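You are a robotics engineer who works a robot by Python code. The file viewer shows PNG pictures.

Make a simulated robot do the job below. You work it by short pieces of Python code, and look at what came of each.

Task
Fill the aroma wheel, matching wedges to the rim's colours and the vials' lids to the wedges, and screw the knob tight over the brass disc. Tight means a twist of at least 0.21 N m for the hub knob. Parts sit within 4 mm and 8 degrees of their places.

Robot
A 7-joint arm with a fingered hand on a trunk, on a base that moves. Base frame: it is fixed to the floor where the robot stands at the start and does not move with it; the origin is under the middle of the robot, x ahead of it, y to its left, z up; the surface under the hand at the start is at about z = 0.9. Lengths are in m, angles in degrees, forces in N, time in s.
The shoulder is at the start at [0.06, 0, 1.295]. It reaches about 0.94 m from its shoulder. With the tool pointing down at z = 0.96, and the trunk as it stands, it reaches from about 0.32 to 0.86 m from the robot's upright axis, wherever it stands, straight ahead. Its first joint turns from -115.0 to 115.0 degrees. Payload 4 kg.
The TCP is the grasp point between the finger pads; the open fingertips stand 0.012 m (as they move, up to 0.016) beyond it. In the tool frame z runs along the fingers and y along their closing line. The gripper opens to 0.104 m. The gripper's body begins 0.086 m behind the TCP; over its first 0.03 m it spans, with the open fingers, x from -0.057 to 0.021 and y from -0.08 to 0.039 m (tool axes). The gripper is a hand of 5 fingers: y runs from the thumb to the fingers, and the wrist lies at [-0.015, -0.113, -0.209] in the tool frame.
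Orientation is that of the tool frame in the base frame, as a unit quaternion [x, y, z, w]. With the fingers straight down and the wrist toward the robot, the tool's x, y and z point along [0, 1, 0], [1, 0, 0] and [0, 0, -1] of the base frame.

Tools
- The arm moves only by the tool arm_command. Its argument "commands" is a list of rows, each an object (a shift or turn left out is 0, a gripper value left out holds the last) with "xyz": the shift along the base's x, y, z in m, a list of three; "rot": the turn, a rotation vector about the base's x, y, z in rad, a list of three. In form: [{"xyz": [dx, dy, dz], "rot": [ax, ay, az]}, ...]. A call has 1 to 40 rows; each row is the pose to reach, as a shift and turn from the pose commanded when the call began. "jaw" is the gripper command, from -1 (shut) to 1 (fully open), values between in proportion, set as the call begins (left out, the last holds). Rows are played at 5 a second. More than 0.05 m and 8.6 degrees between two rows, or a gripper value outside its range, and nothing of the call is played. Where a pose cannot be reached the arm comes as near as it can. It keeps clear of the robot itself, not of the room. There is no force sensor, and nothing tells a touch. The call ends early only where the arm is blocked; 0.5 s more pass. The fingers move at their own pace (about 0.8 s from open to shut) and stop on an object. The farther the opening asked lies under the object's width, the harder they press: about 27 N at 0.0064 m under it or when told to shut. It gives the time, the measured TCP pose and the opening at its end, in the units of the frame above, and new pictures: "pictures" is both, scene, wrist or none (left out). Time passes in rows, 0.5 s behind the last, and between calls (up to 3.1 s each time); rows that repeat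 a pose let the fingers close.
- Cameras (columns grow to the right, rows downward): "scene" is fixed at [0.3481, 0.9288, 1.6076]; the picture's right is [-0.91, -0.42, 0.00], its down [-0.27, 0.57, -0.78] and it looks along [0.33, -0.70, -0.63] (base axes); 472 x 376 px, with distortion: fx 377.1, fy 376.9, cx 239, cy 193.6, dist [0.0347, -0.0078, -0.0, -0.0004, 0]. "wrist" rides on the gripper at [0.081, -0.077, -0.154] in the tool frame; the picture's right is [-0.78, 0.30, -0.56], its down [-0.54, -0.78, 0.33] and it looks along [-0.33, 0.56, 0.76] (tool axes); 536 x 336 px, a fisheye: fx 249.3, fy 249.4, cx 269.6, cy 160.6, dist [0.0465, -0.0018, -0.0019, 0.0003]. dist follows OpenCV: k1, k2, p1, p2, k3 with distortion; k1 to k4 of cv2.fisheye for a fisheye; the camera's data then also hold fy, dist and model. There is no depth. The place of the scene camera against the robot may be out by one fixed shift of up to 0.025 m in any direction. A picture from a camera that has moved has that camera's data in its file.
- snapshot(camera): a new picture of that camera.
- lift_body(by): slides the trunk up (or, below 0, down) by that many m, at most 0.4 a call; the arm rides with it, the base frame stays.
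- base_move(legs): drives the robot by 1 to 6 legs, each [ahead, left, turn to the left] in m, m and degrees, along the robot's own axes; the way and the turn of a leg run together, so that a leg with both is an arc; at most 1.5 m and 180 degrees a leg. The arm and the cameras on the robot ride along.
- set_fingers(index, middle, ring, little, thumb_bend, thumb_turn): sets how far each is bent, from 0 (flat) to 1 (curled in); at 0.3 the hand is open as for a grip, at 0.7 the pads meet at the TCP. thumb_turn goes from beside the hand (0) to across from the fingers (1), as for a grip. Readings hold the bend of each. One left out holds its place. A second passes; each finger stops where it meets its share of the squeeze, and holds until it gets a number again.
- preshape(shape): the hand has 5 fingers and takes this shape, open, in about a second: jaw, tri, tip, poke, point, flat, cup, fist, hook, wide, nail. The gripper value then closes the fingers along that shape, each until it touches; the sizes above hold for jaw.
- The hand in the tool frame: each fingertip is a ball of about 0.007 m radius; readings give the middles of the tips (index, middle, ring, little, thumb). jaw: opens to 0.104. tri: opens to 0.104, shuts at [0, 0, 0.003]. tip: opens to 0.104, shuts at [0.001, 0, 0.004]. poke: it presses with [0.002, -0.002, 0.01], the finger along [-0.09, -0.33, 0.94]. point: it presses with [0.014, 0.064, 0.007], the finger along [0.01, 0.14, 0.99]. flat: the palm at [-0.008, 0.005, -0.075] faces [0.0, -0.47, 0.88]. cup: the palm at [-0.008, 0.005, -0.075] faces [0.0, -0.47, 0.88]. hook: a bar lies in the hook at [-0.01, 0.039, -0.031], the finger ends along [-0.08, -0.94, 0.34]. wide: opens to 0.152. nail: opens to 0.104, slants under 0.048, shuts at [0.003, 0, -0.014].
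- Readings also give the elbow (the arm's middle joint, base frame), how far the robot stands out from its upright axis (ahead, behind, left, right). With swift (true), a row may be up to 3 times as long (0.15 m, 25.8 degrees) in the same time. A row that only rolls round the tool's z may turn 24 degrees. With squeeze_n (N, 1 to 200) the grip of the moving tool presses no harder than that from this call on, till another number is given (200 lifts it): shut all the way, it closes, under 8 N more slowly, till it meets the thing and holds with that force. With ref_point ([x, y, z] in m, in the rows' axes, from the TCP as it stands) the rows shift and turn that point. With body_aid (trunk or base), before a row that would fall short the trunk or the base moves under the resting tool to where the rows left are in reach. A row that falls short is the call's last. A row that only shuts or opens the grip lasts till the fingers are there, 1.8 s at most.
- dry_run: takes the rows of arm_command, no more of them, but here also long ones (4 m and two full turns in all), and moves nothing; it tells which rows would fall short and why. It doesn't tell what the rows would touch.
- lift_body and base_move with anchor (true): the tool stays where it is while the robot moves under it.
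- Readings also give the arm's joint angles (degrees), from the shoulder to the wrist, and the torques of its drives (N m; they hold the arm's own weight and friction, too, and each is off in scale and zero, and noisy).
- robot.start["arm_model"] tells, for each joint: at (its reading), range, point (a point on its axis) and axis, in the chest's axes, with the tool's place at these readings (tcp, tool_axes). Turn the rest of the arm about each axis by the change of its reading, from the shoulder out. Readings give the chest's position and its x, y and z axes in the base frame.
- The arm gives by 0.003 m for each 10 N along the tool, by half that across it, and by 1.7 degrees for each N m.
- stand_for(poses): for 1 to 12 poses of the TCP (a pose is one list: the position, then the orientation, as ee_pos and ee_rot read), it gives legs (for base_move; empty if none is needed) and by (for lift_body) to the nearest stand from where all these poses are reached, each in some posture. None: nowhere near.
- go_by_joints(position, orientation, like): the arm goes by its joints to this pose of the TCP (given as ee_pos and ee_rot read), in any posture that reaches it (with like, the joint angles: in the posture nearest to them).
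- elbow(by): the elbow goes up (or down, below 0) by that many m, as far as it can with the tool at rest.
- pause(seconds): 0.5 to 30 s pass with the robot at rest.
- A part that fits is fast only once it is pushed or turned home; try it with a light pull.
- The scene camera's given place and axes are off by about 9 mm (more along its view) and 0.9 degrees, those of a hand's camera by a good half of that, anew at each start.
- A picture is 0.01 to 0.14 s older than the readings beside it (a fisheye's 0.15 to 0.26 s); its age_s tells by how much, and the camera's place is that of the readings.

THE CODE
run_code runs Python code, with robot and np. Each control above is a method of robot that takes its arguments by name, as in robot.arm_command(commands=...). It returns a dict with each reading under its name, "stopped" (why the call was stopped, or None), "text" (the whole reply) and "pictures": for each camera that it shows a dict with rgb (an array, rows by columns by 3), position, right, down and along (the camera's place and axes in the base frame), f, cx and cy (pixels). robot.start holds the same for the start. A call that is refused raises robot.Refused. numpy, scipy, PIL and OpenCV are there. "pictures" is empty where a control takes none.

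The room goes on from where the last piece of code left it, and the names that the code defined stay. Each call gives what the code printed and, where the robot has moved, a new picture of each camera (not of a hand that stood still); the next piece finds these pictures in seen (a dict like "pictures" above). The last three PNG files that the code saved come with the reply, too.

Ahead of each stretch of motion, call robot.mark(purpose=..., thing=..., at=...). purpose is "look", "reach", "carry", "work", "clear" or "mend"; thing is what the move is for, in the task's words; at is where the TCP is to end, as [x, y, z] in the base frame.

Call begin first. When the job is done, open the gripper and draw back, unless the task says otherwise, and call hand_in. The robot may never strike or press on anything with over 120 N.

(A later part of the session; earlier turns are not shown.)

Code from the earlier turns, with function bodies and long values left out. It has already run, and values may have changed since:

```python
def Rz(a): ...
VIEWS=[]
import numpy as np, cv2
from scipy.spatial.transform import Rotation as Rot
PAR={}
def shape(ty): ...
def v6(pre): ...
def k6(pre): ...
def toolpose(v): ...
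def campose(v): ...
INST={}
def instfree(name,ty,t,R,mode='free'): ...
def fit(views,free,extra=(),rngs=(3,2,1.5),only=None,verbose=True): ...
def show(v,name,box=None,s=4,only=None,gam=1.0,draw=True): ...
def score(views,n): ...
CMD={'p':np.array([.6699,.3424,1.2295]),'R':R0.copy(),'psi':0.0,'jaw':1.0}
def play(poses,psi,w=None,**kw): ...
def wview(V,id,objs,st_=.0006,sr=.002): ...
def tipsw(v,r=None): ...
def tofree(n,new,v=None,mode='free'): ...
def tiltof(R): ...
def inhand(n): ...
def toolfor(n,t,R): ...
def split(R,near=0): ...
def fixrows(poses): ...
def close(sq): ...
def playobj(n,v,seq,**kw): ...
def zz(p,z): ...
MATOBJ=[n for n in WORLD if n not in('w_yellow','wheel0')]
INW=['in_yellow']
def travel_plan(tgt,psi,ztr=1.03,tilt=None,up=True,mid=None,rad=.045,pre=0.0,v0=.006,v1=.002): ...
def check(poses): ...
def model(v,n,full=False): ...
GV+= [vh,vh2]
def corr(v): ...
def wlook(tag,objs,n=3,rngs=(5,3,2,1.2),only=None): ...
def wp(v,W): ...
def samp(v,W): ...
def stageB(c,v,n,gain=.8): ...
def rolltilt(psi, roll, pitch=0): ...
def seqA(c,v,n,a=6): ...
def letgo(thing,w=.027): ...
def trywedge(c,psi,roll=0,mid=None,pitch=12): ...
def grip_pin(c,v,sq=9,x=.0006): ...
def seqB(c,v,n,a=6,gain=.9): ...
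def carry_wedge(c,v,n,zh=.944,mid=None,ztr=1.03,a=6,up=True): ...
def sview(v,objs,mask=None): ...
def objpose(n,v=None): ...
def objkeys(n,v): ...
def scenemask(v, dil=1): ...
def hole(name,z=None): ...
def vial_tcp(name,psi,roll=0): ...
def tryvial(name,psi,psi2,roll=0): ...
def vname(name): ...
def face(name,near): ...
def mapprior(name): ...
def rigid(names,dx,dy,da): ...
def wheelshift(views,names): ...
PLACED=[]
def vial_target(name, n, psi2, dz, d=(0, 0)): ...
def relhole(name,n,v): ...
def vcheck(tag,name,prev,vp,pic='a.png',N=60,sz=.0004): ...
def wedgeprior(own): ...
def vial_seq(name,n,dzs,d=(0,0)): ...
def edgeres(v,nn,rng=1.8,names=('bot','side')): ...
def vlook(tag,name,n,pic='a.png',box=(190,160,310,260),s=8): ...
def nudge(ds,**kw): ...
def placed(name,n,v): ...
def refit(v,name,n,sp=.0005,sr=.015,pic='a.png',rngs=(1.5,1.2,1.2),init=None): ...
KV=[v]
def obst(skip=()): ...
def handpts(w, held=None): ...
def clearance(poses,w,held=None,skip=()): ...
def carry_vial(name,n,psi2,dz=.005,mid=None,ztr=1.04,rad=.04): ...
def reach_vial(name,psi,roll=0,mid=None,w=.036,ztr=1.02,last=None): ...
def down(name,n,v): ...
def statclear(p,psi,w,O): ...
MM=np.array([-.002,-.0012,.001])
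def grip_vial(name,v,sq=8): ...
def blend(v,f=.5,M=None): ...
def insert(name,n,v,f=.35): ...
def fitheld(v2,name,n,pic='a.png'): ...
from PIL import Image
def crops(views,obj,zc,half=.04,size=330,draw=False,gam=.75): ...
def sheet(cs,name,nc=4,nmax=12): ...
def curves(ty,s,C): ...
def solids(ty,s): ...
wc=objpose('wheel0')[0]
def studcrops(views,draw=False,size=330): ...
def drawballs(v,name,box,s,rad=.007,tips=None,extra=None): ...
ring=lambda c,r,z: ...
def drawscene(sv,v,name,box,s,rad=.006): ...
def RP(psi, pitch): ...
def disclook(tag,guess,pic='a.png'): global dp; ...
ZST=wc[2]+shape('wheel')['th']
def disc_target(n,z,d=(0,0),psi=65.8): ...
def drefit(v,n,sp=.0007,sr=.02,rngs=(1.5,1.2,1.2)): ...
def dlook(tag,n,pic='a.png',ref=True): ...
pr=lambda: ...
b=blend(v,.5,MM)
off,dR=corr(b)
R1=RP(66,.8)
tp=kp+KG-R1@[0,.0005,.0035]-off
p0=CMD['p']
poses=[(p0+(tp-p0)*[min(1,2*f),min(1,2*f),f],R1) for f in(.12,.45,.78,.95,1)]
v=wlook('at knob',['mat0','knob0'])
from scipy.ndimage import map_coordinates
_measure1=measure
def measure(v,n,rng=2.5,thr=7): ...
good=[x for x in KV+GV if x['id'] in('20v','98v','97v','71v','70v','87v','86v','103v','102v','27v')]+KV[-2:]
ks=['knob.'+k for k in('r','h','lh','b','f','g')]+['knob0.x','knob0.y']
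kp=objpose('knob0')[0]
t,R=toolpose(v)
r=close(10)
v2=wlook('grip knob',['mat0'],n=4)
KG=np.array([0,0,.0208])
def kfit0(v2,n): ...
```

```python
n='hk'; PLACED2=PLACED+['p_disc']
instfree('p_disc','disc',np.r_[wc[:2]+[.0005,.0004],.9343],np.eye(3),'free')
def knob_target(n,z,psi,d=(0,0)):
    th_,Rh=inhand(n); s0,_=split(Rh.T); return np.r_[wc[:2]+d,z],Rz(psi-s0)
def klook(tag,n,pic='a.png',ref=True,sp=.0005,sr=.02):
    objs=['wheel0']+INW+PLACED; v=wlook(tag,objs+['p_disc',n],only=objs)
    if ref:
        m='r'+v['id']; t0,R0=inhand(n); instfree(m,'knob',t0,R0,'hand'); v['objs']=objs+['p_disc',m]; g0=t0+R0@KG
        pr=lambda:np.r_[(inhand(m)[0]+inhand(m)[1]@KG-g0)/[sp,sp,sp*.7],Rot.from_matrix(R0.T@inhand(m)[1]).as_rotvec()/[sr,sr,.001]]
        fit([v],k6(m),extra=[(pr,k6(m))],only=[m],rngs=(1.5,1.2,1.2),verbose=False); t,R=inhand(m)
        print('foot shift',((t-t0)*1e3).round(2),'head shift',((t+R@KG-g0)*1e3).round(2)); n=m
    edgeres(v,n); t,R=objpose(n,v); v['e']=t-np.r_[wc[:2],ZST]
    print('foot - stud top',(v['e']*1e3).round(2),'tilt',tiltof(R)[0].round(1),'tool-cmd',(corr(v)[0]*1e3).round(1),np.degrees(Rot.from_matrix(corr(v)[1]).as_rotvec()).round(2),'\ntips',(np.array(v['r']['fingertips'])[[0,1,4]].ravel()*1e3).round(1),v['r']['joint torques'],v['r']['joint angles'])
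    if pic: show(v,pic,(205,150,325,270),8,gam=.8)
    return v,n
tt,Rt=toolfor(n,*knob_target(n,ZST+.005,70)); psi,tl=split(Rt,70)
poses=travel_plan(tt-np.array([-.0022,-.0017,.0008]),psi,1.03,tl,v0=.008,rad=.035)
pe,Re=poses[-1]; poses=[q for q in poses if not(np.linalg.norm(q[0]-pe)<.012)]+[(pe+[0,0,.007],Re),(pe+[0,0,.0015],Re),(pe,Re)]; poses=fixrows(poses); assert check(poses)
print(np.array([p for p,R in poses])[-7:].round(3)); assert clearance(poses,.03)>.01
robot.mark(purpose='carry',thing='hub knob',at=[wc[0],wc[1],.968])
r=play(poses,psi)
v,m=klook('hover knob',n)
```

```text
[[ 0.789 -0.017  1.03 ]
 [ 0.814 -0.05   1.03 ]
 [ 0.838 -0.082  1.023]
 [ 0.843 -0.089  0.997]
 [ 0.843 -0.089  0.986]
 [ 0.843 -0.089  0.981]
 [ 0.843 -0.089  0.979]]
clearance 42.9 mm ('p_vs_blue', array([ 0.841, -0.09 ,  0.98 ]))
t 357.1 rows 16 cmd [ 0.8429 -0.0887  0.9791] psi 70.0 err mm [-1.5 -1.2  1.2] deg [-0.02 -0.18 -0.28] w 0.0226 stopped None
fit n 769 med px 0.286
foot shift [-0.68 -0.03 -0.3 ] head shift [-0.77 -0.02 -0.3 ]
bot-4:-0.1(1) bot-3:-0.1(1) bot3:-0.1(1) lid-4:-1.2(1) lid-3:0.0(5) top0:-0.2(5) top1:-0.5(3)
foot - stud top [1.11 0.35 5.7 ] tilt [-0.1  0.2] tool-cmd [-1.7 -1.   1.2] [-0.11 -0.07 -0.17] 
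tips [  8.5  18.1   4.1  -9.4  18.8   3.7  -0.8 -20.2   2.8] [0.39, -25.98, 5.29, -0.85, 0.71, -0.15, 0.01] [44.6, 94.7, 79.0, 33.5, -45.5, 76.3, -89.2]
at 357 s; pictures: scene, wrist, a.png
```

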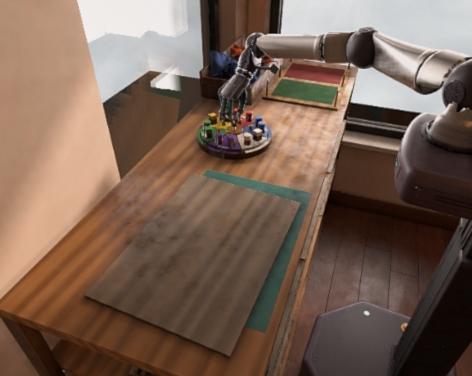

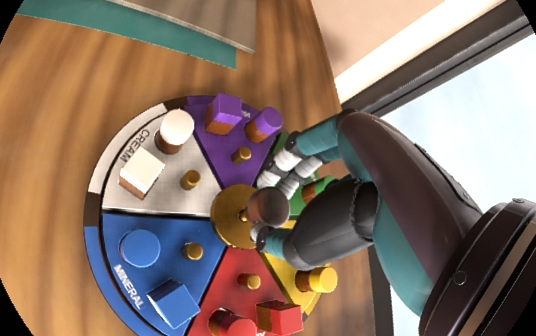

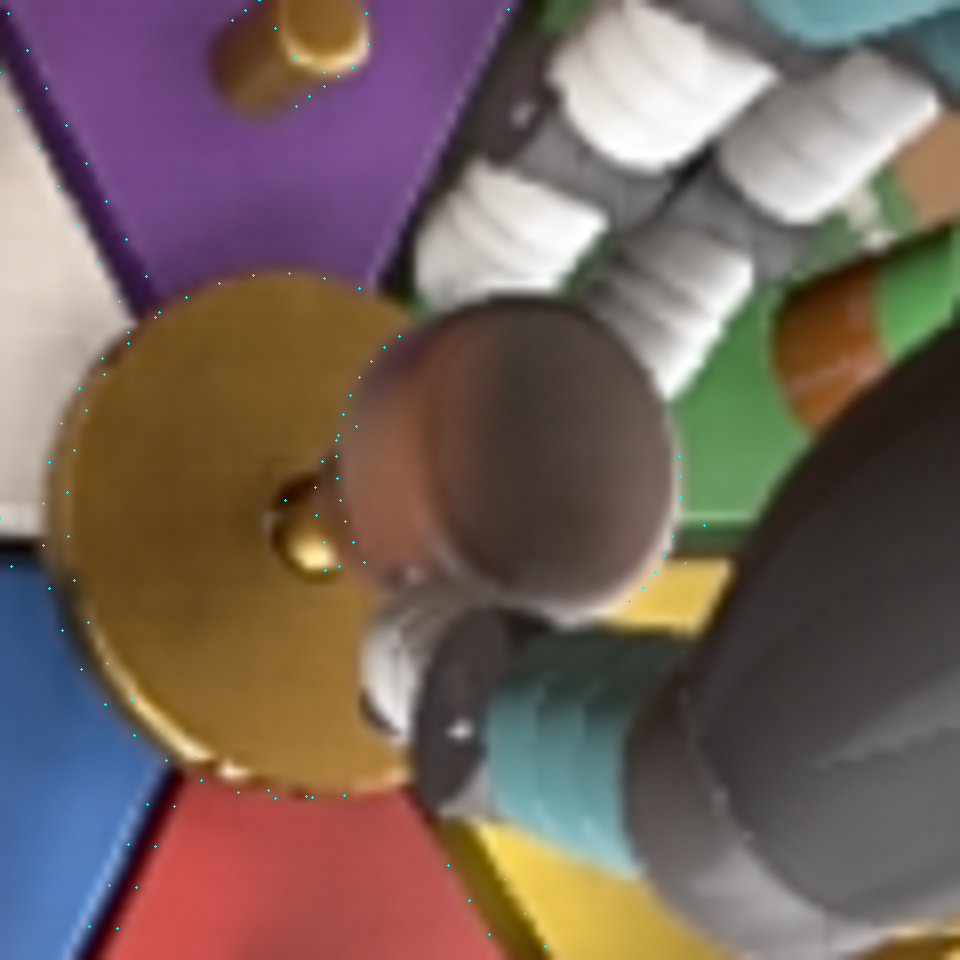

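```python
n=m; WM=np.array([-.0023,-.0016,.001])
b=blend(v,.5); off=corr(b)[0]; b['cmd']=(b['cmd'][0]+[0,0,off[2]-.001],b['cmd'][1])
playobj(n,b,[knob_target(n,ZST+z,70) for z in(.0025,.0005,-.002,-.003)])
v,m=klook('enter knob',n)
```

```text
t 358.0 rows 4 cmd [ 0.842  -0.0888  0.9706] psi 70.2 err mm [-1.8 -2.4  1.3] deg [ 0.03 -0.03  0.25] w 0.0224 stopped None
fit n 769 med px 0.292
foot shift [-0.02 -0.17 -0.07] head shift [-0.13 -0.11 -0.07]
bot-4:0.3(1) bot-3:-1.1(2) bot3:-0.3(1) bot4:-0.5(1) lid-4:0.0(1) lid-3:-0.4(5) top0:-0.0(5) top1:-0.1(2)
foot - stud top [-0.44 -0.67 -2.28] tilt [-0.1  0.5] tool-cmd [-2.3 -1.8  1.7] [-0.1   0.14  0.17] 
tips [  8.5  18.1   4.1  -9.4  18.8   3.7  -0.8 -20.2   2.8] [0.84, -24.67, 4.15, -0.89, 0.47, -0.07, 0.01] [44.2, 95.4, 78.8, 32.5, -45.3, 76.5, -90.5]
at 358 s; pictures: scene, wrist, a.png
```

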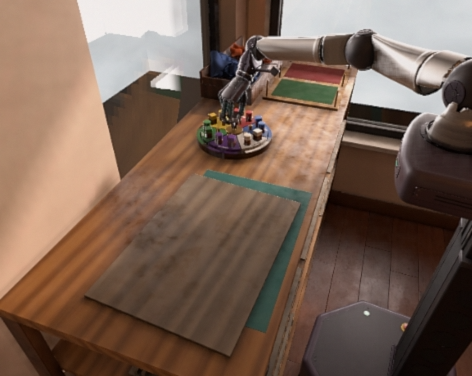

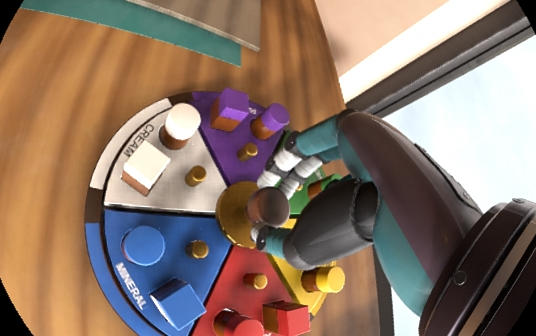

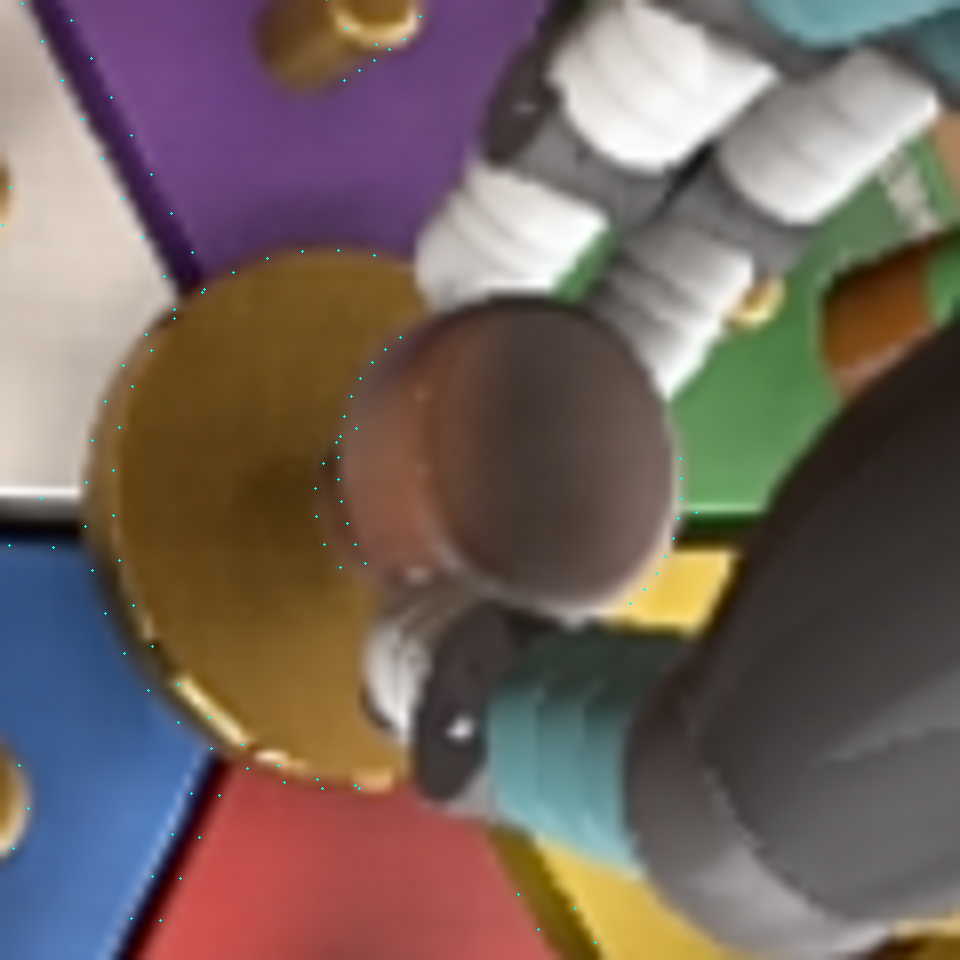

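```python
n=m
b=blend(v,.5); off=corr(b)[0]; b['cmd']=(b['cmd'][0]+[0,0,off[2]-.0012],b['cmd'][1])
playobj(n,b,[knob_target(n,ZST+z,70) for z in(-.005,-.007,-.0078)])
v,m=klook('set knob',n)
```

```text
t 358.8 rows 3 cmd [ 0.8422 -0.0883  0.9656] psi 69.8 err mm [-0.8 -2.5  5.3] deg [ 0.24  0.   -0.22] w 0.0227 stopped None
time: 358.8
ee_pos: [0.8414, -0.0908, 0.9709]
ee_rot: [0.177, 0.984, 0.006, 0.007]
gripper_width: 0.0227
shape: tri
bend: [0.62, 0.61, 1.0, 1.0, 0.61, 1.0]
fingertips: [[0.0085, 0.0181, 0.0041], [-0.0094, 0.0188, 0.0037], [-0.0259, -0.0034, -0.0652], [-0.0373, -0.0051, -0.07], [-0.0008, -0.0202, 0.0028]]
joint angles: [44.4, 95.7, 78.9, 32.7, -45.1, 75.8, -90.5]
joint torques: [-0.61, -19.28, 2.3, -1.62, -0.23, -0.73, -0.16]
elbow: [0.4733, -0.1338, 1.2458]
joints allow a turn about the tool's z of: [70.0, -10.0]
trunk travel left (down, up): [-0.859, 0.131]
robot x, y, heading: [0.1662, 0.1099, 0.3]
stands out: [0.74, 0.276, 0.276, 0.378]
chest position: [0.1665, 0.1084, 1.2795]
chest axes: [[1.0, 0.0, -0.0008], [0.0, 1.0, 0.0004], [0.0008, -0.0004, 1.0]]
fit n 762 med px 0.297
foot shift [-0.12  0.11 -0.22] head shift [-0.23  0.12 -0.22]
bot-4:-0.9(1) bot-3:-1.1(2) bot3:-0.1(2) bot4:-0.1(1) lid-4:0.1(1) lid-3:-0.7(5) top0:-0.6(5) top1:-0.3(3)
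foot - stud top [ 0.16 -0.38 -3.25] tilt [0.3 0.3] tool-cmd [-2.3 -2.2  5.5] [ 0.1   0.14 -0.01] 
tips [  8.5  18.1   4.1  -9.4  18.8   3.7  -0.8 -20.2   2.8] [-0.61, -19.28, 2.3, -1.62, -0.23, -0.73, -0.16] [44.4, 95.7, 78.9, 32.7, -45.1, 75.8, -90.5]
at 359 s; pictures: scene, wrist, a.png
```

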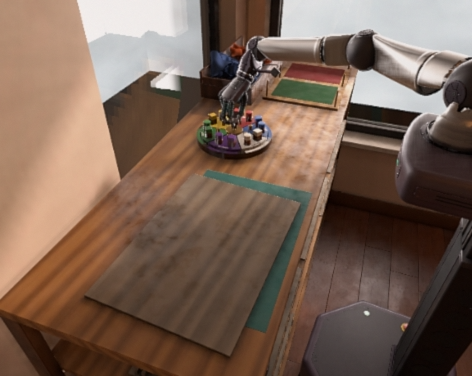

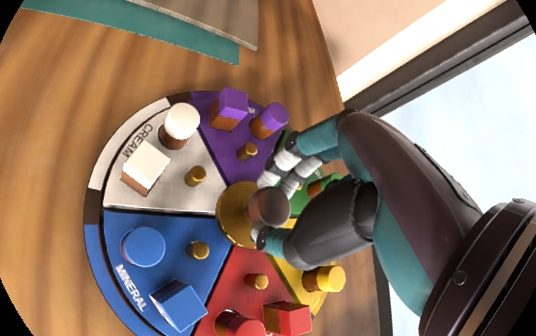

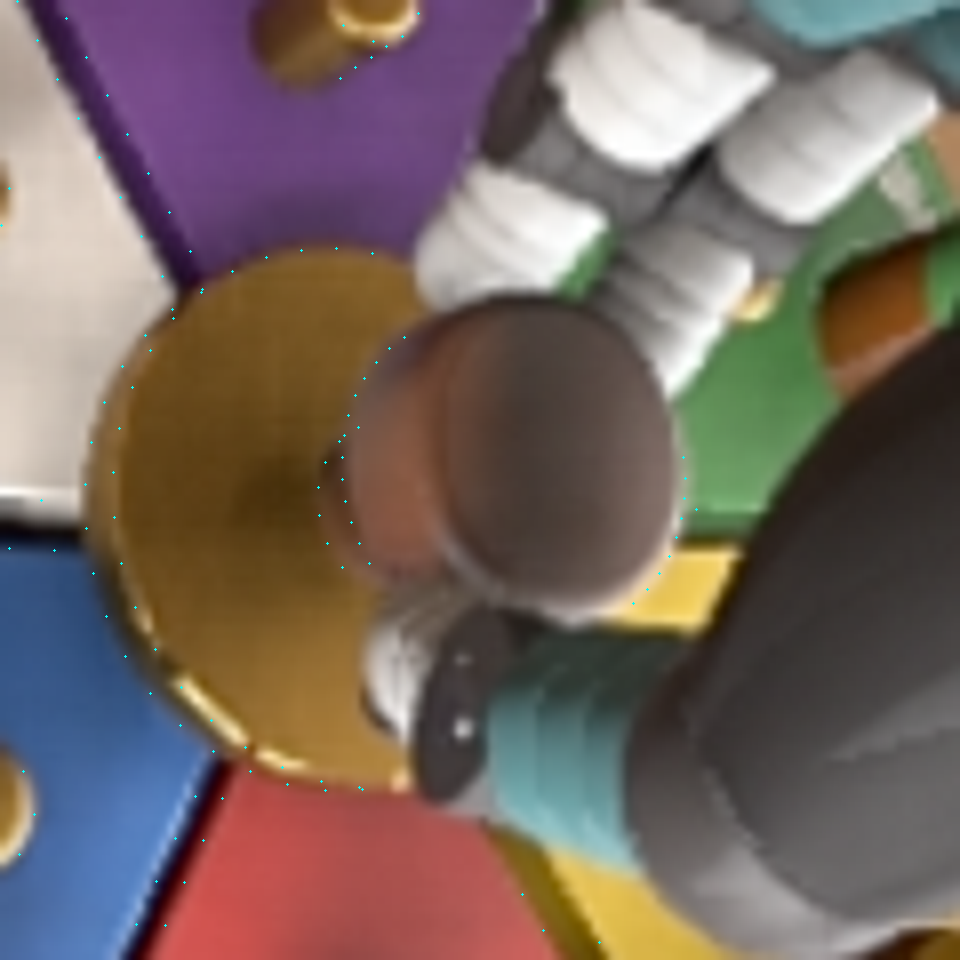

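```python
n=m; WM=np.array([-.0022,-.0016,.001])
def kposes(n,psis,zs,d=(0,0)):
    out=[]
    for s_,z in zip(psis,zs):
        tt,Rt=toolfor(n,*knob_target(n,z,s_,d)); out.append((tt-WM,Rt))
    return out
def ramp(a0,a1,step=6.5):
    L=abs(a1-a0); ds=[1.5,3.5,5.5]; mid=L-2*sum(ds); k=max(1,int(np.ceil(mid/step))); d=np.cumsum(ds+[mid/k]*k+ds[::-1]); return a0+np.sign(a1-a0)*d
def wheelcheck(v):
    # the wheel's shift as the picture gives it against the arm's own reading
    t,R=toolpose(v); e=np.array(v['r']['ee_pos']); dR=Rot.from_matrix(R@Rot.from_quat(v['r']['ee_rot']).as_matrix().T).as_rotvec()
    print('picture - reading: mm',((t-e)*1e3).round(1),'deg',np.degrees(dR).round(2))
ps=ramp(70,-20); zs=ZST-.0032-.0026-np.abs(ps-70)/360*.002
poses=kposes(n,ps,zs); assert check(poses); print(len(poses))
robot.mark(purpose='work',thing='hub knob',at=poses[-1][0].tolist())
r=play(poses,-20)
v,m=klook('turn 1a',n); wheelcheck(v)
```

```text
17
t 362.6 rows 17 cmd [ 0.8445 -0.0873  0.967 ] psi -20.0 err mm [ 0.1 -3.1  4. ] deg [ 0.05 -0.18  0.21] w 0.025 stopped None
time: 362.6
ee_pos: [0.8446, -0.0904, 0.971]
ee_rot: [0.818, 0.575, -0.003, 0.009]
gripper_width: 0.025
shape: tri
bend: [0.62, 0.62, 1.0, 1.0, 0.59, 1.0]
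fingertips: [[0.0091, 0.0169, 0.0042], [-0.0093, 0.0178, 0.0041], [-0.0259, -0.0034, -0.0652], [-0.0373, -0.0051, -0.07], [-0.0005, -0.021, 0.0019]]
joint angles: [20.7, 61.2, 2.8, 78.9, -54.2, 3.7, 52.5]
joint torques: [-0.68, -20.31, 0.8, -5.21, 0.04, -0.54, 0.05]
elbow: [0.5121, -0.0022, 1.445]
joints allow a turn about the tool's z of: [110.0, -100.0]
trunk travel left (down, up): [-0.859, 0.131]
robot x, y, heading: [0.1662, 0.1099, 0.3]
stands out: [0.73, 0.276, 0.276, 0.276]
chest position: [0.1664, 0.1102, 1.2772]
chest axes: [[1.0, 0.0, -0.0012], [0.0, 1.0, -0.0001], [0.0012, 0.0001, 1.0]]
fit n 762 med px 0.315
foot shift [-0.13 -0.18 -0.17] head shift [-0.23 -0.14 -0.17]
bot-4:-1.1(1) bot-3:-1.2(2) bot3:-0.9(2) bot4:-0.3(1) lid-4:-0.1(1) lid-3:-0.2(3) top0:-0.3(6) top1:-0.2(4)
foot - stud top [ 0.01 -0.94 -4.06] tilt [ 0.4 -0.2] tool-cmd [-2.1 -2.5  3.1] [ 0.14 -0.19  0.45] 
tips [  9.1  16.9   4.2  -9.3  17.8   4.1  -0.5 -21.    1.9] [-0.68, -20.31, 0.8, -5.21, 0.04, -0.54, 0.05] [20.7, 61.2, 2.8, 78.9, -54.2, 3.7, 52.5]
picture - reading: mm [-2.1  0.6 -0.9] deg [ 0.09 -0.01  0.24]
at 363 s; pictures: scene, wrist, a.png
```

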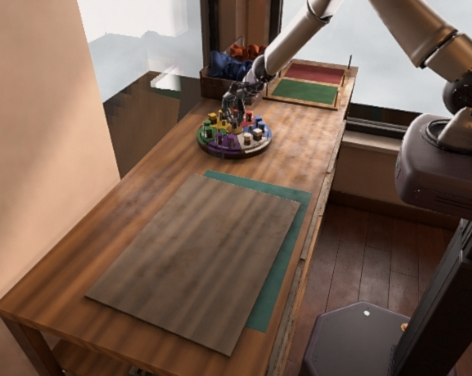

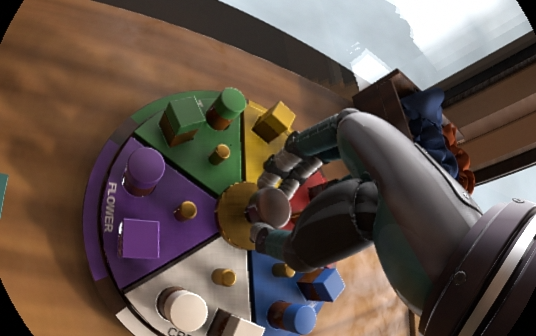

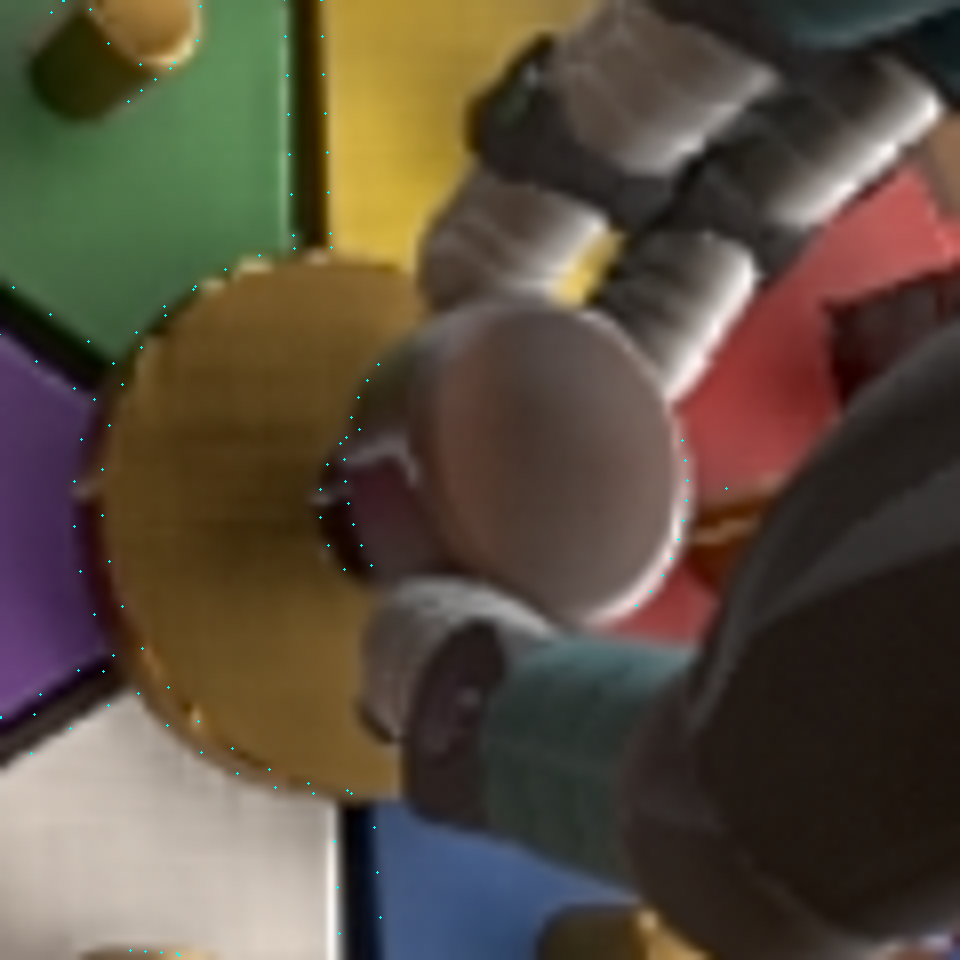

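```python
ps=ramp(-20,-105); zs=ZST-.0040-.0022-np.abs(ps+20)/360*.003
poses=kposes(n,ps,zs); assert check(poses); print(len(poses))
robot.mark(purpose='work',thing='hub knob',at=poses[-1][0].tolist())
r=play(poses,-105)
v,m=klook('turn 1b',n); wheelcheck(v)
```

```text
16
t 366.2 rows 16 cmd [ 0.8457 -0.0898  0.9664] psi -105.0 err mm [-1.7 -1.9  4.1] deg [-0.31  0.15  0.07] w 0.025 stopped None
fit n 745 med px 0.319
foot shift [-0.42 -0.05 -0.23] head shift [-0.63 -0.01 -0.23]
bot-4:-0.4(1) bot-3:-1.0(2) bot3:-0.2(2) bot4:-1.4(1) lid-4:0.4(1) lid-3:0.1(3) top0:-0.1(6) top1:-0.1(3)
foot - stud top [-0.35 -0.55 -4.25] tilt [-0.1 -0.4] tool-cmd [-2.1 -2.2  3.4] [-0.05  0.15  0.88] 
tips [  9.1  16.9   4.2  -9.3  17.8   4.1  -0.7 -21.7   2. ] [0.89, -23.07, -1.55, -7.0, -0.35, -0.61, 0.14] [1.5, 77.8, -16.9, 43.9, -22.3, 67.7, 108.6]
picture - reading: mm [-0.4 -0.3 -0.7] deg [0.26 0.   0.81]
at 366 s; pictures: scene, wrist, a.png
```

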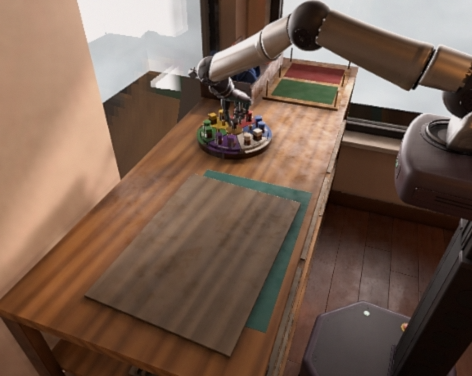

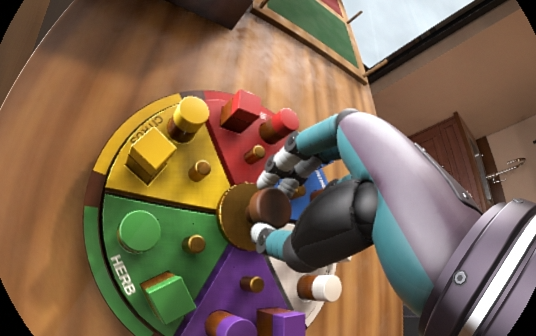

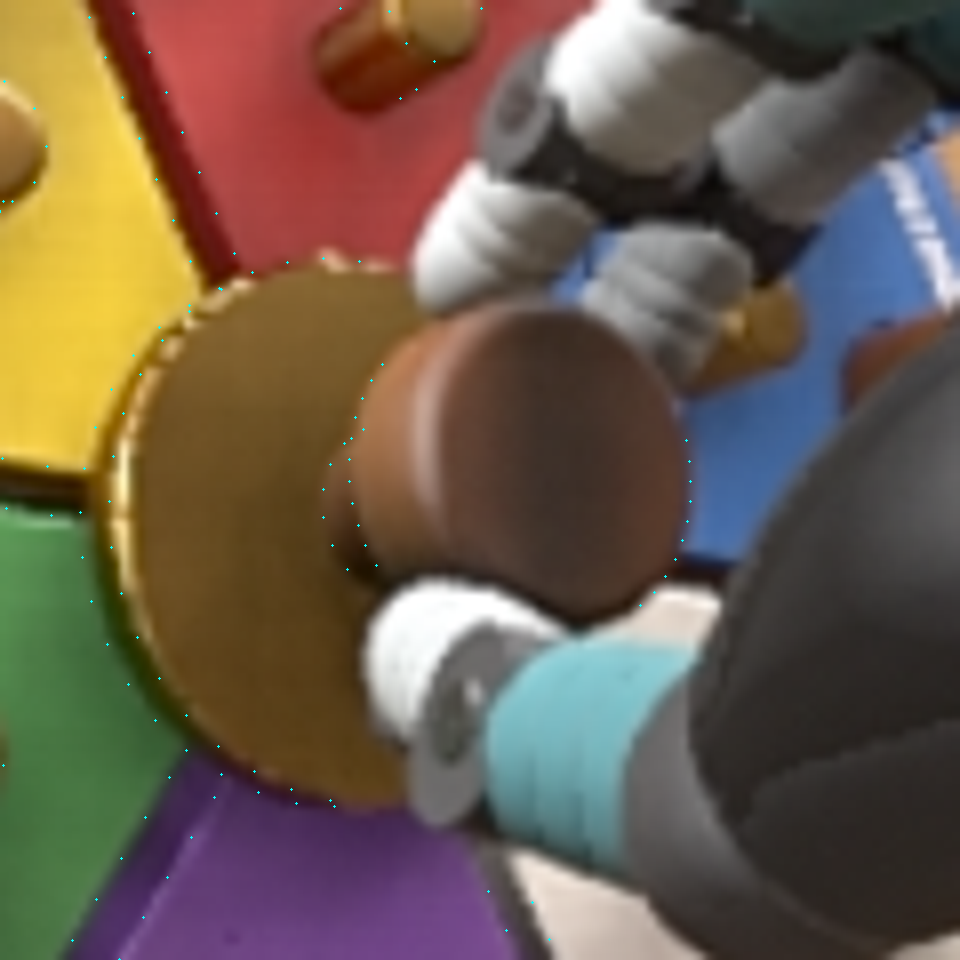

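```python
v,m=klook('turn 1b again',n,pic=None); wheelcheck(v)
def scenewheel(V,r=None,vlink=None,pic=None):
    # the wheel's shift in the fixed camera, from the rim, the wedges and the vials
    names=['wheel0']+INW
    sv=sview(vlink,names+PLACED,scenemask(vlink)); return sv
tags=[(i,V['tag']) for i,V in enumerate(VIEWS)][-14:]; print(tags)
A=[V for V in VIEWS if V['tag']=='over knob'][-1]['s']['rgb'].astype(float); B=VIEWS[-1]['s']['rgb'].astype(float)
box=(190,100,280,165)
f=lambda X:np.array(Image.fromarray(np.clip(X,0,255).astype(np.uint8)).crop(box).resize((720,520),Image.BICUBIC))
Image.fromarray(np.vstack([np.hstack([f(A),f(B)]),np.hstack([f(128+2*(B-A)),f(A*0)])])).save('a.png')
```

```text
fit n 747 med px 0.326
foot shift [-0.35 -0.   -0.23] head shift [-0.61 -0.01 -0.22]
bot-4:-0.3(1) bot-3:-0.9(2) bot3:-0.2(2) bot4:1.6(1) lid-4:0.4(1) lid-3:0.1(3) top0:-0.1(6) top1:-0.1(3)
foot - stud top [-0.3  -0.61 -4.26] tilt [-0.2 -0.5] tool-cmd [-2.1 -2.3  3.4] [-0.05  0.15  0.88] 
tips [  9.1  16.9   4.2  -9.3  17.8   4.1  -0.7 -21.7   2. ] [0.89, -23.07, -1.55, -7.0, -0.35, -0.61, 0.14] [1.5, 77.8, -16.9, 43.9, -22.3, 67.7, 108.6]
picture - reading: mm [-0.4 -0.3 -0.7] deg [0.26 0.   0.81]
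[(130, 'lift disc'), (131, 'hover disc'), (132, 'enter disc'), (133, 'down disc'), (134, 'disc released'), (135, 'over knob'), (136, 'at knob'), (137, 'grip knob'), (138, 'hover knob'), (139, 'enter knob'), (140, 'set knob'), (141, 'turn 1a'), (142, 'turn 1b'), (143, 'turn 1b again')]
at 366 s; pictures: a.png
```

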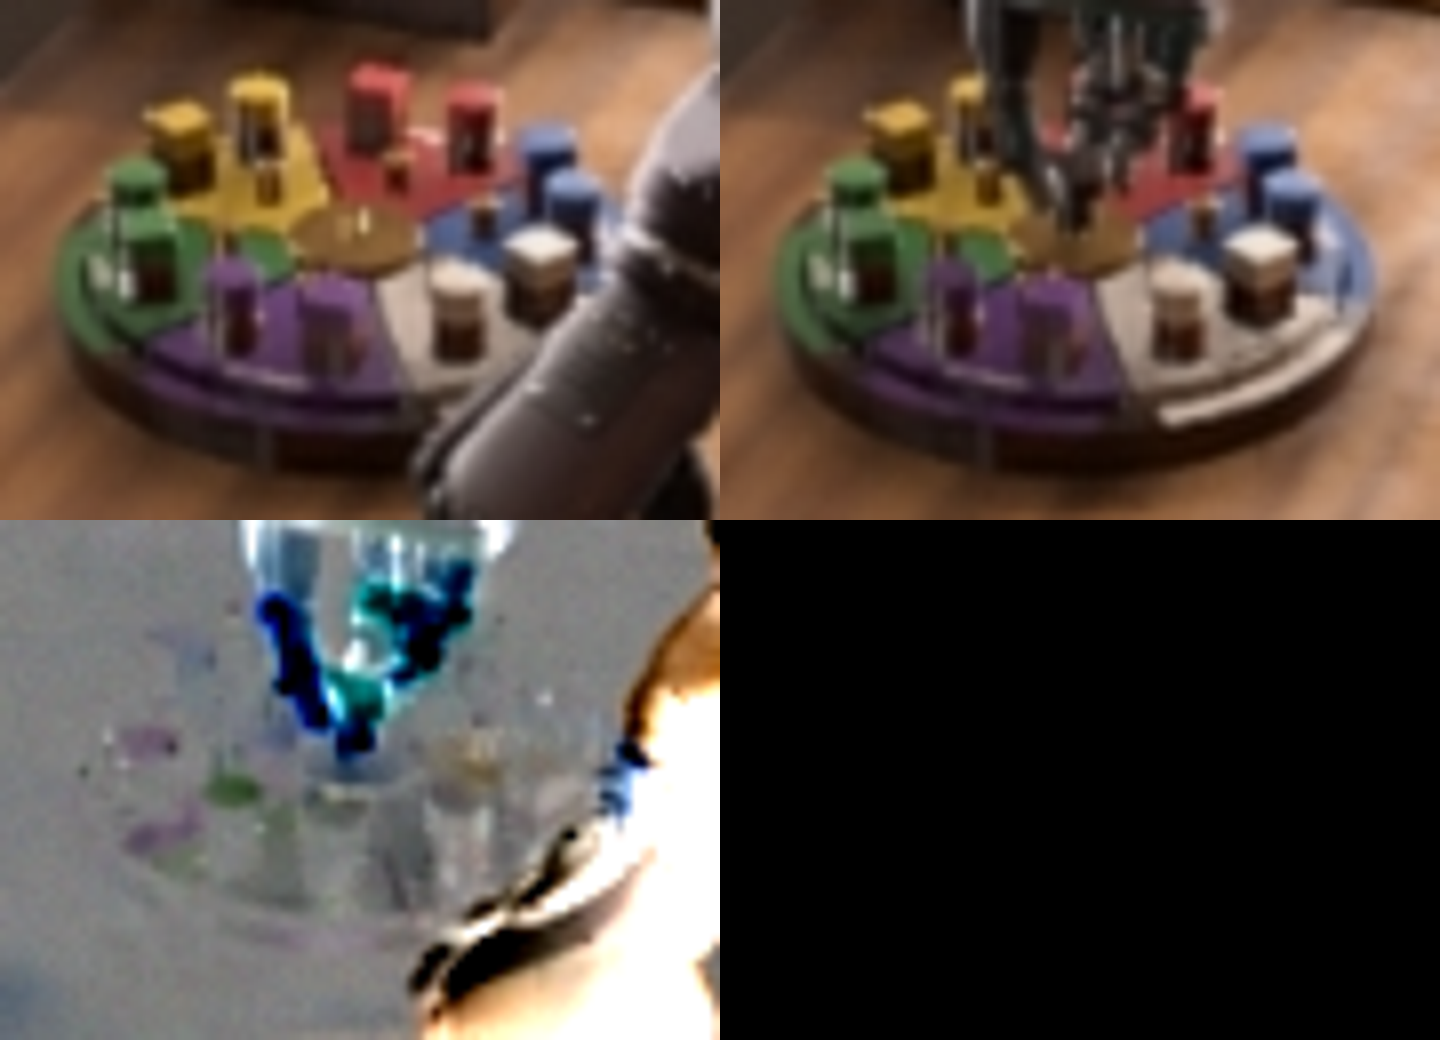

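```python
VSET=[V for V in VIEWS if V['tag']=='set knob'][-1]; SREF=VIEWS[-1]['s']['rgb'].astype(float)
def hposes(psis,zs,c=(-.0002,.0002)):
    # hand centred on the hub: the grip point of the three tips over the axis
    return [(np.r_[wc[:2],z]-RP(s_,.8)@[c[0],c[1],0]-WM,RP(s_,.8)) for s_,z in zip(psis,zs)]
def swingback(a1,z):
    a0=CMD['psi']; L=abs(a1-a0); ds=[0,2,5.5]; de=[5.5,2]; k=int(np.ceil((L-sum(ds)-sum(de))/8.3)); ps=a0+np.sign(a1-a0)*np.cumsum(ds+[(L-sum(ds)-sum(de))/k]*k+de)
    poses=hposes(ps,[z]*len(ps)); poses[0]=(zz(CMD['p'],z-WM[2]),CMD['R']); poses=fixrows(poses); assert check(poses)
    robot.mark(purpose='reach',thing='hub knob',at=poses[-1][0].tolist()); return play(poses,a1,w=.048)
r=swingback(70,.9712)
def kfree(tag,z0,pic='a.png'):
    objs=['wheel0']+INW+PLACED; instfree('p_knob','knob',np.r_[wc[:2],z0],np.eye(3),'free')
    v=wlook(tag,objs+['p_disc','p_knob'],only=objs,n=4); ks=k6('p_knob')
    pr=lambda:np.r_[(v6('p_knob')[:2]-wc[:2])/.0002,v6('p_knob')[3:]/[.01,.01,.001]]
    fit([v],ks,extra=[(pr,ks)],only=['p_knob'],rngs=(2.5,2,1.5,1.2),verbose=False); t,R=objpose('p_knob'); edgeres(v,'p_knob')
    tt,RR=toolpose(v); print('knob foot - stud top',((t-np.r_[wc[:2],ZST])*1e3).round(2),'tilt',tiltof(R)[0].round(1),'head in tool',(RR.T@(t+KG-tt)*1e3).round(1),'tool-cmd',(corr(v)[0]*1e3).round(1),v['r']['joint torques']); wheelcheck(v)
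    if pic: show(v,pic,(205,150,325,270),8,gam=.8)
    return v,t[2]
v,zk=kfree('back 1',ZST-.004)
```

```text
t 371.6 rows 25 cmd [ 0.8435 -0.0893  0.9702] psi 70.0 err mm [-2.9 -2.6  1.8] deg [ 0.32 -0.26  0.08] w 0.0487 stopped None
fit n 744 med px 0.305
bot-3:-0.1(1) bot3:-0.7(1) lid-4:-0.5(2) lid-3:-0.1(5) lid2:0.2(4) lid3:0.2(2) top-2:0.1(5) top-1:1.3(1) top0:0.1(8) top1:-0.3(5) top2:0.2(1)
knob foot - stud top [ 0.03 -0.03 -2.89] tilt [0.1 0.1] head in tool [-0.   0.2  1.7] tool-cmd [-2.  -1.7  0.6] [-0.18, -25.82, 4.79, -0.85, 0.81, 0.03, -0.05]
picture - reading: mm [ 0.9  0.9 -1.2] deg [-0.14  0.21 -0.31]
at 372 s; pictures: scene, wrist, a.png
```

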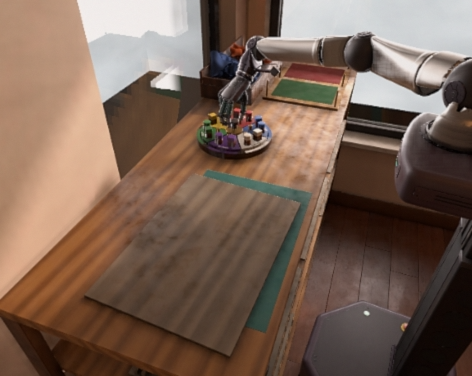

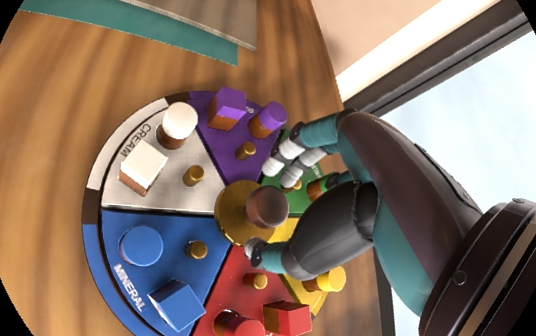

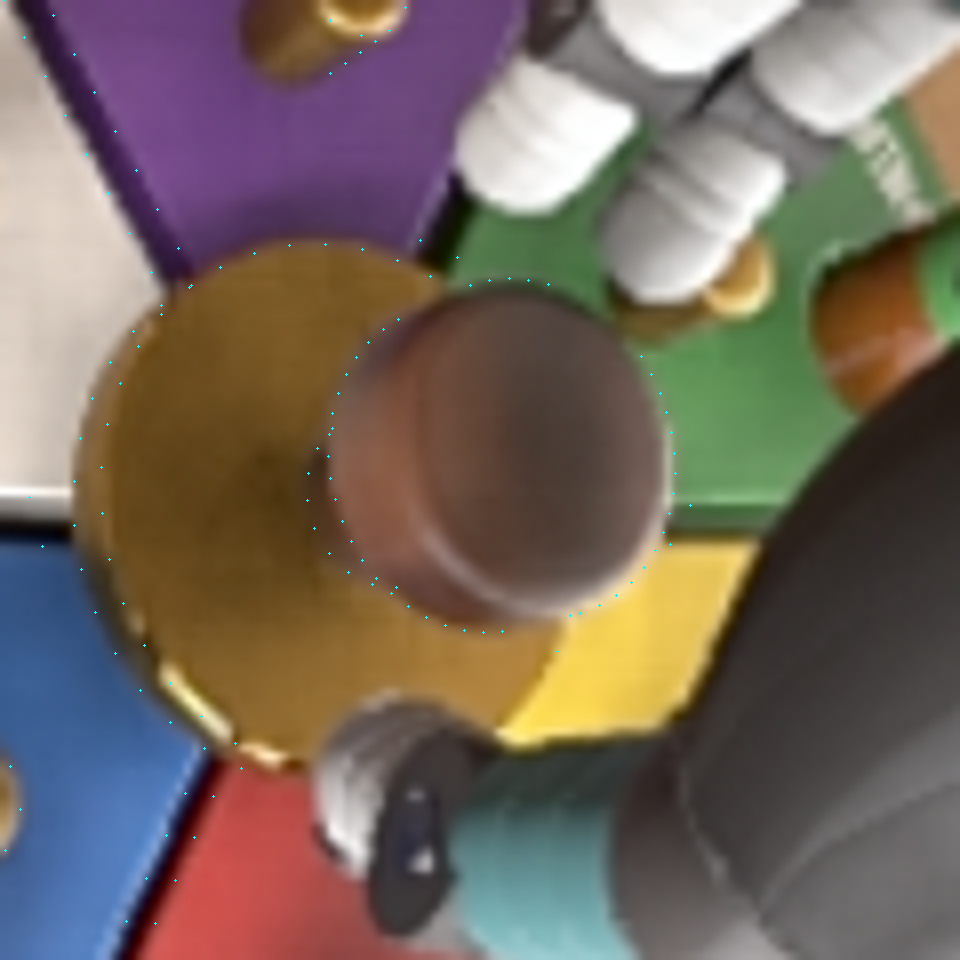

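```python
def kmeasure(V,tag,z0=None):
    objs=['wheel0']+INW+PLACED; id='k%d%s'%(len(PAR),tag); vv=wview(V,id,objs+['p_disc']); vv['V']=V; fit([vv],k6('T'+id),only=objs,rngs=(5,3,2,1.2),verbose=False)
    instfree('q_knob','knob',np.r_[wc[:2],ZST-.003 if z0 is None else z0],np.eye(3),'free'); vv['objs']=objs+['p_disc','q_knob']; ks=k6('q_knob')
    pr=lambda:np.r_[(v6('q_knob')[:2]-wc[:2])/.0001,v6('q_knob')[3:]/[.003,.003,.001]]
    fit([vv],ks,extra=[(pr,ks)],only=['q_knob'],rngs=(2.5,2,1.5,1.2),verbose=False); t,R=objpose('q_knob')
    print(tag,'foot - stud top %.2f'%((t[2]-ZST)*1e3),'tool z %.4f'%toolpose(vv)[0][2],end='  '); edgeres(vv,'q_knob'); return vv
KM={}
for i in range(138,len(VIEWS)): KM[i]=kmeasure(VIEWS[i],VIEWS[i]['tag'],ZST+.005 if i==138 else None)
def aligned(vv,size=600,half=.045):
    # the picture resampled on the plane through the hub's axis that faces the camera (1 px = 0.1 mm)
    C_,_=campose(vv); d=C_[:2]-wc[:2]; d/=np.linalg.norm(d); e=np.array([-d[1],d[0],0]); 
    U,Z=np.meshgrid(np.linspace(-.035,.035,350),np.linspace(1.02,.89,650)); W=np.r_[wc[:2],0]+U[...,None]*e+Z[...,None]*[0,0,1]
    return (255*(np.clip(samp(dict(vv,mask=None),W),0,255)/255)**.75).astype(np.uint8)
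ims=[aligned(KM[i]) for i in(139,140,144)]
X=np.hstack(ims+[np.clip(128+2*(ims[2].astype(int)-ims[1]),0,255).astype(np.uint8)]); Image.fromarray(X).save('a.png')
```

```text
hover knob foot - stud top 7.53 tool z 0.9803  bot-3:0.1(1) bot3:-0.6(2) bot4:-0.1(1) lid-4:-0.0(2) lid-3:0.2(3) top0:0.1(6) top1:-0.1(2)
enter knob foot - stud top -2.40 tool z 0.9723  bot-3:-0.2(1) bot3:-0.8(2) bot4:-0.8(2) lid-4:-0.1(2) lid-3:-0.1(3) top0:0.0(5) top1:-0.3(3)
set knob foot - stud top -2.38 tool z 0.9711  bot-4:-0.3(1) bot-3:-0.4(1) bot3:-0.9(1) bot4:-0.7(2) lid-4:-0.1(2) lid-3:-0.3(4) top0:-0.1(4) top1:-0.3(3)
turn 1a foot - stud top -2.24 tool z 0.9701  bot-4:-0.3(1) bot-3:-1.9(1) bot3:-0.5(2) bot4:-1.0(2) lid-4:0.3(2) lid-3:-0.1(3) top0:-0.0(6) top1:-0.2(4)
turn 1b foot - stud top -3.52 tool z 0.9698  bot-4:-0.1(1) bot3:-0.0(2) bot4:-0.0(2) lid-4:0.4(1) lid-3:0.2(3) top0:-0.0(6) top1:0.2(4)
turn 1b again foot - stud top -3.48 tool z 0.9698  bot-4:-0.1(1) bot3:-0.0(2) bot4:0.1(2) lid-4:0.4(1) lid-3:0.1(3) top0:0.0(6) top1:0.2(4)
back 1 foot - stud top -2.83 tool z 0.9708  bot-3:-0.1(1) bot3:-0.7(1) lid-4:-0.4(2) lid-3:-0.0(5) lid2:0.1(4) lid3:0.2(2) top-2:0.2(5) top-1:1.3(1) top0:0.1(8) top1:-0.3(5) top2:0.2(1)
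at 372 s; pictures: a.png
```

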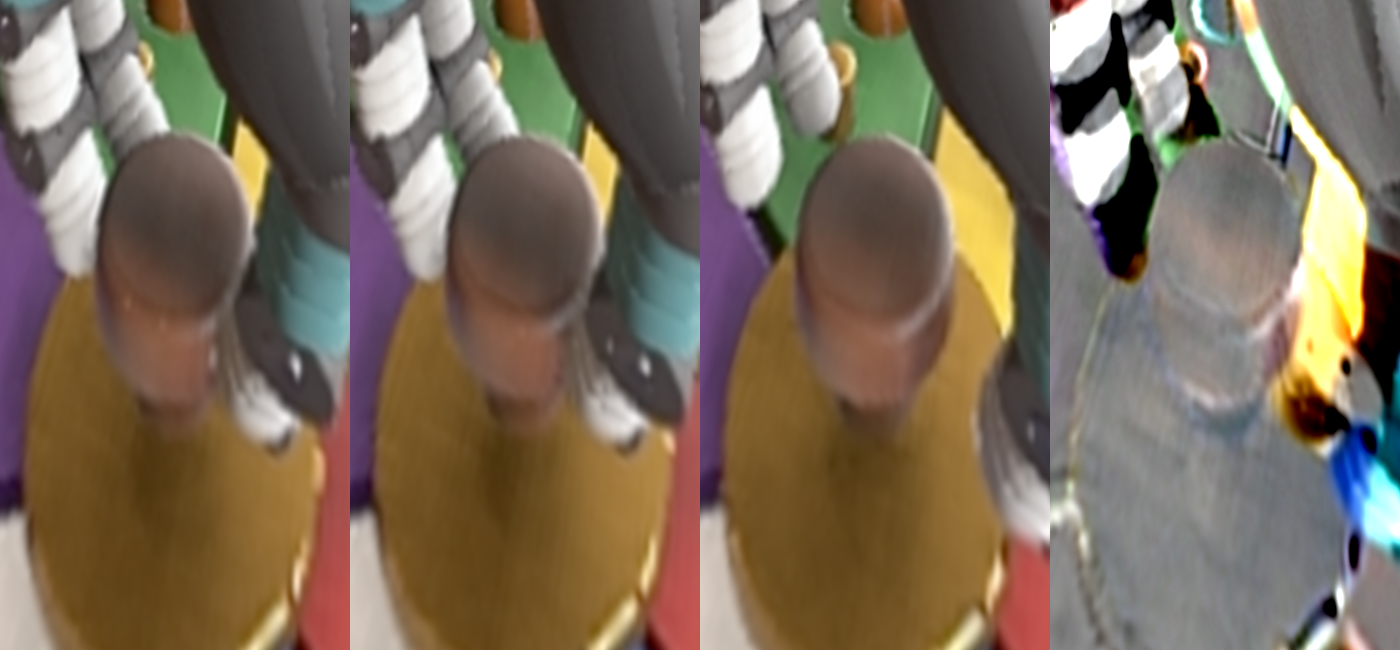

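```python
def regrip(v,zk,sq):
    b=blend(v,.5); off=corr(b)[0]; off[2]=.001; R=CMD['R']; tp=np.r_[wc[:2],zk+.0212]-R@[-.0002,.0002,.0035]-off
    robot.mark(purpose='reach',thing='hub knob',at=tp.tolist())
    r=play([(tp,R)],CMD['psi'],w=0,squeeze_n=sq); print((np.array(r['fingertips'])[[0,1,4]].ravel()*1e3).round(1),r['joint torques']); return r
def stroke(a1,dz0,dz1,step=6.5,**kw):
    a0=CMD['psi']; ps=ramp(a0,a1,step); z0=CMD['p'][2]+WM[2]; f=np.abs(ps-a0)/abs(a1-a0); zs=z0-dz0*np.minimum(1,(np.arange(len(ps))+1)/2)-dz1*f
    poses=fixrows(hposes(ps,zs)); assert check(poses)
    robot.mark(purpose='work',thing='hub knob',at=poses[-1][0].tolist()); return play(poses,a1,**kw)
def scenediff(name='b.png'):
    A=SREF; B=VIEWS[-1]['s']['rgb'].astype(float); box=(190,100,280,165); B2=B*A[150:165,190:280].mean()/B[150:165,190:280].mean()
    f=lambda X:np.array(Image.fromarray(np.clip(X,0,255).astype(np.uint8)).crop(box).resize((630,455),Image.BICUBIC))
    Image.fromarray(np.hstack([f(B),f(128+2*(B2-A))])).save(name)
regrip(v,zk,10)
r=stroke(-20,.0015,.0006)
v,zk=kfree('turn 2a',zk); print((np.array(r['fingertips'])[[0,1,4]].ravel()*1e3).round(1)); scenediff()
```

```text
t 372.3 rows 1 cmd [ 0.8434 -0.0893  0.972 ] psi 70.0 err mm [-1.6 -3.1  0.4] deg [ 0.22 -0.13 -0.04] w 0.0323 stopped None
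[  8.9  21.4   3.9  -7.7  22.1   3.5  -0.5 -24.8   2.9] [0.36, -26.55, 5.1, -1.08, 0.74, -0.1, 0.05]
t 376.3 rows 17 cmd [ 0.8436 -0.0889  0.9699] psi -20.0 err mm [-3.1 -1.4  2.2] deg [0.09 0.21 0.21] w 0.0246 stopped None
fit n 756 med px 0.329
bot-4:-0.1(1) bot-3:-0.1(1) bot3:-0.2(2) lid-4:-0.0(2) lid-3:0.3(4) top0:0.0(5) top1:-0.0(4)
knob foot - stud top [-0.12 -0.03 -3.23] tilt [ 0.2 -0.3] head in tool [ 0.4 -0.5  2.2] tool-cmd [-1.9 -2.4  1.1] [-0.32, -21.98, 0.76, -4.69, 0.03, -0.17, 0.01]
picture - reading: mm [ 1.2 -1.  -1. ] deg [ 0.08 -0.24  0.38]
[  9.   17.6   4.1  -9.8  18.1   2.2  -1.1 -21.7   2.2]
at 376 s; pictures: scene, wrist, a.png, b.png
```

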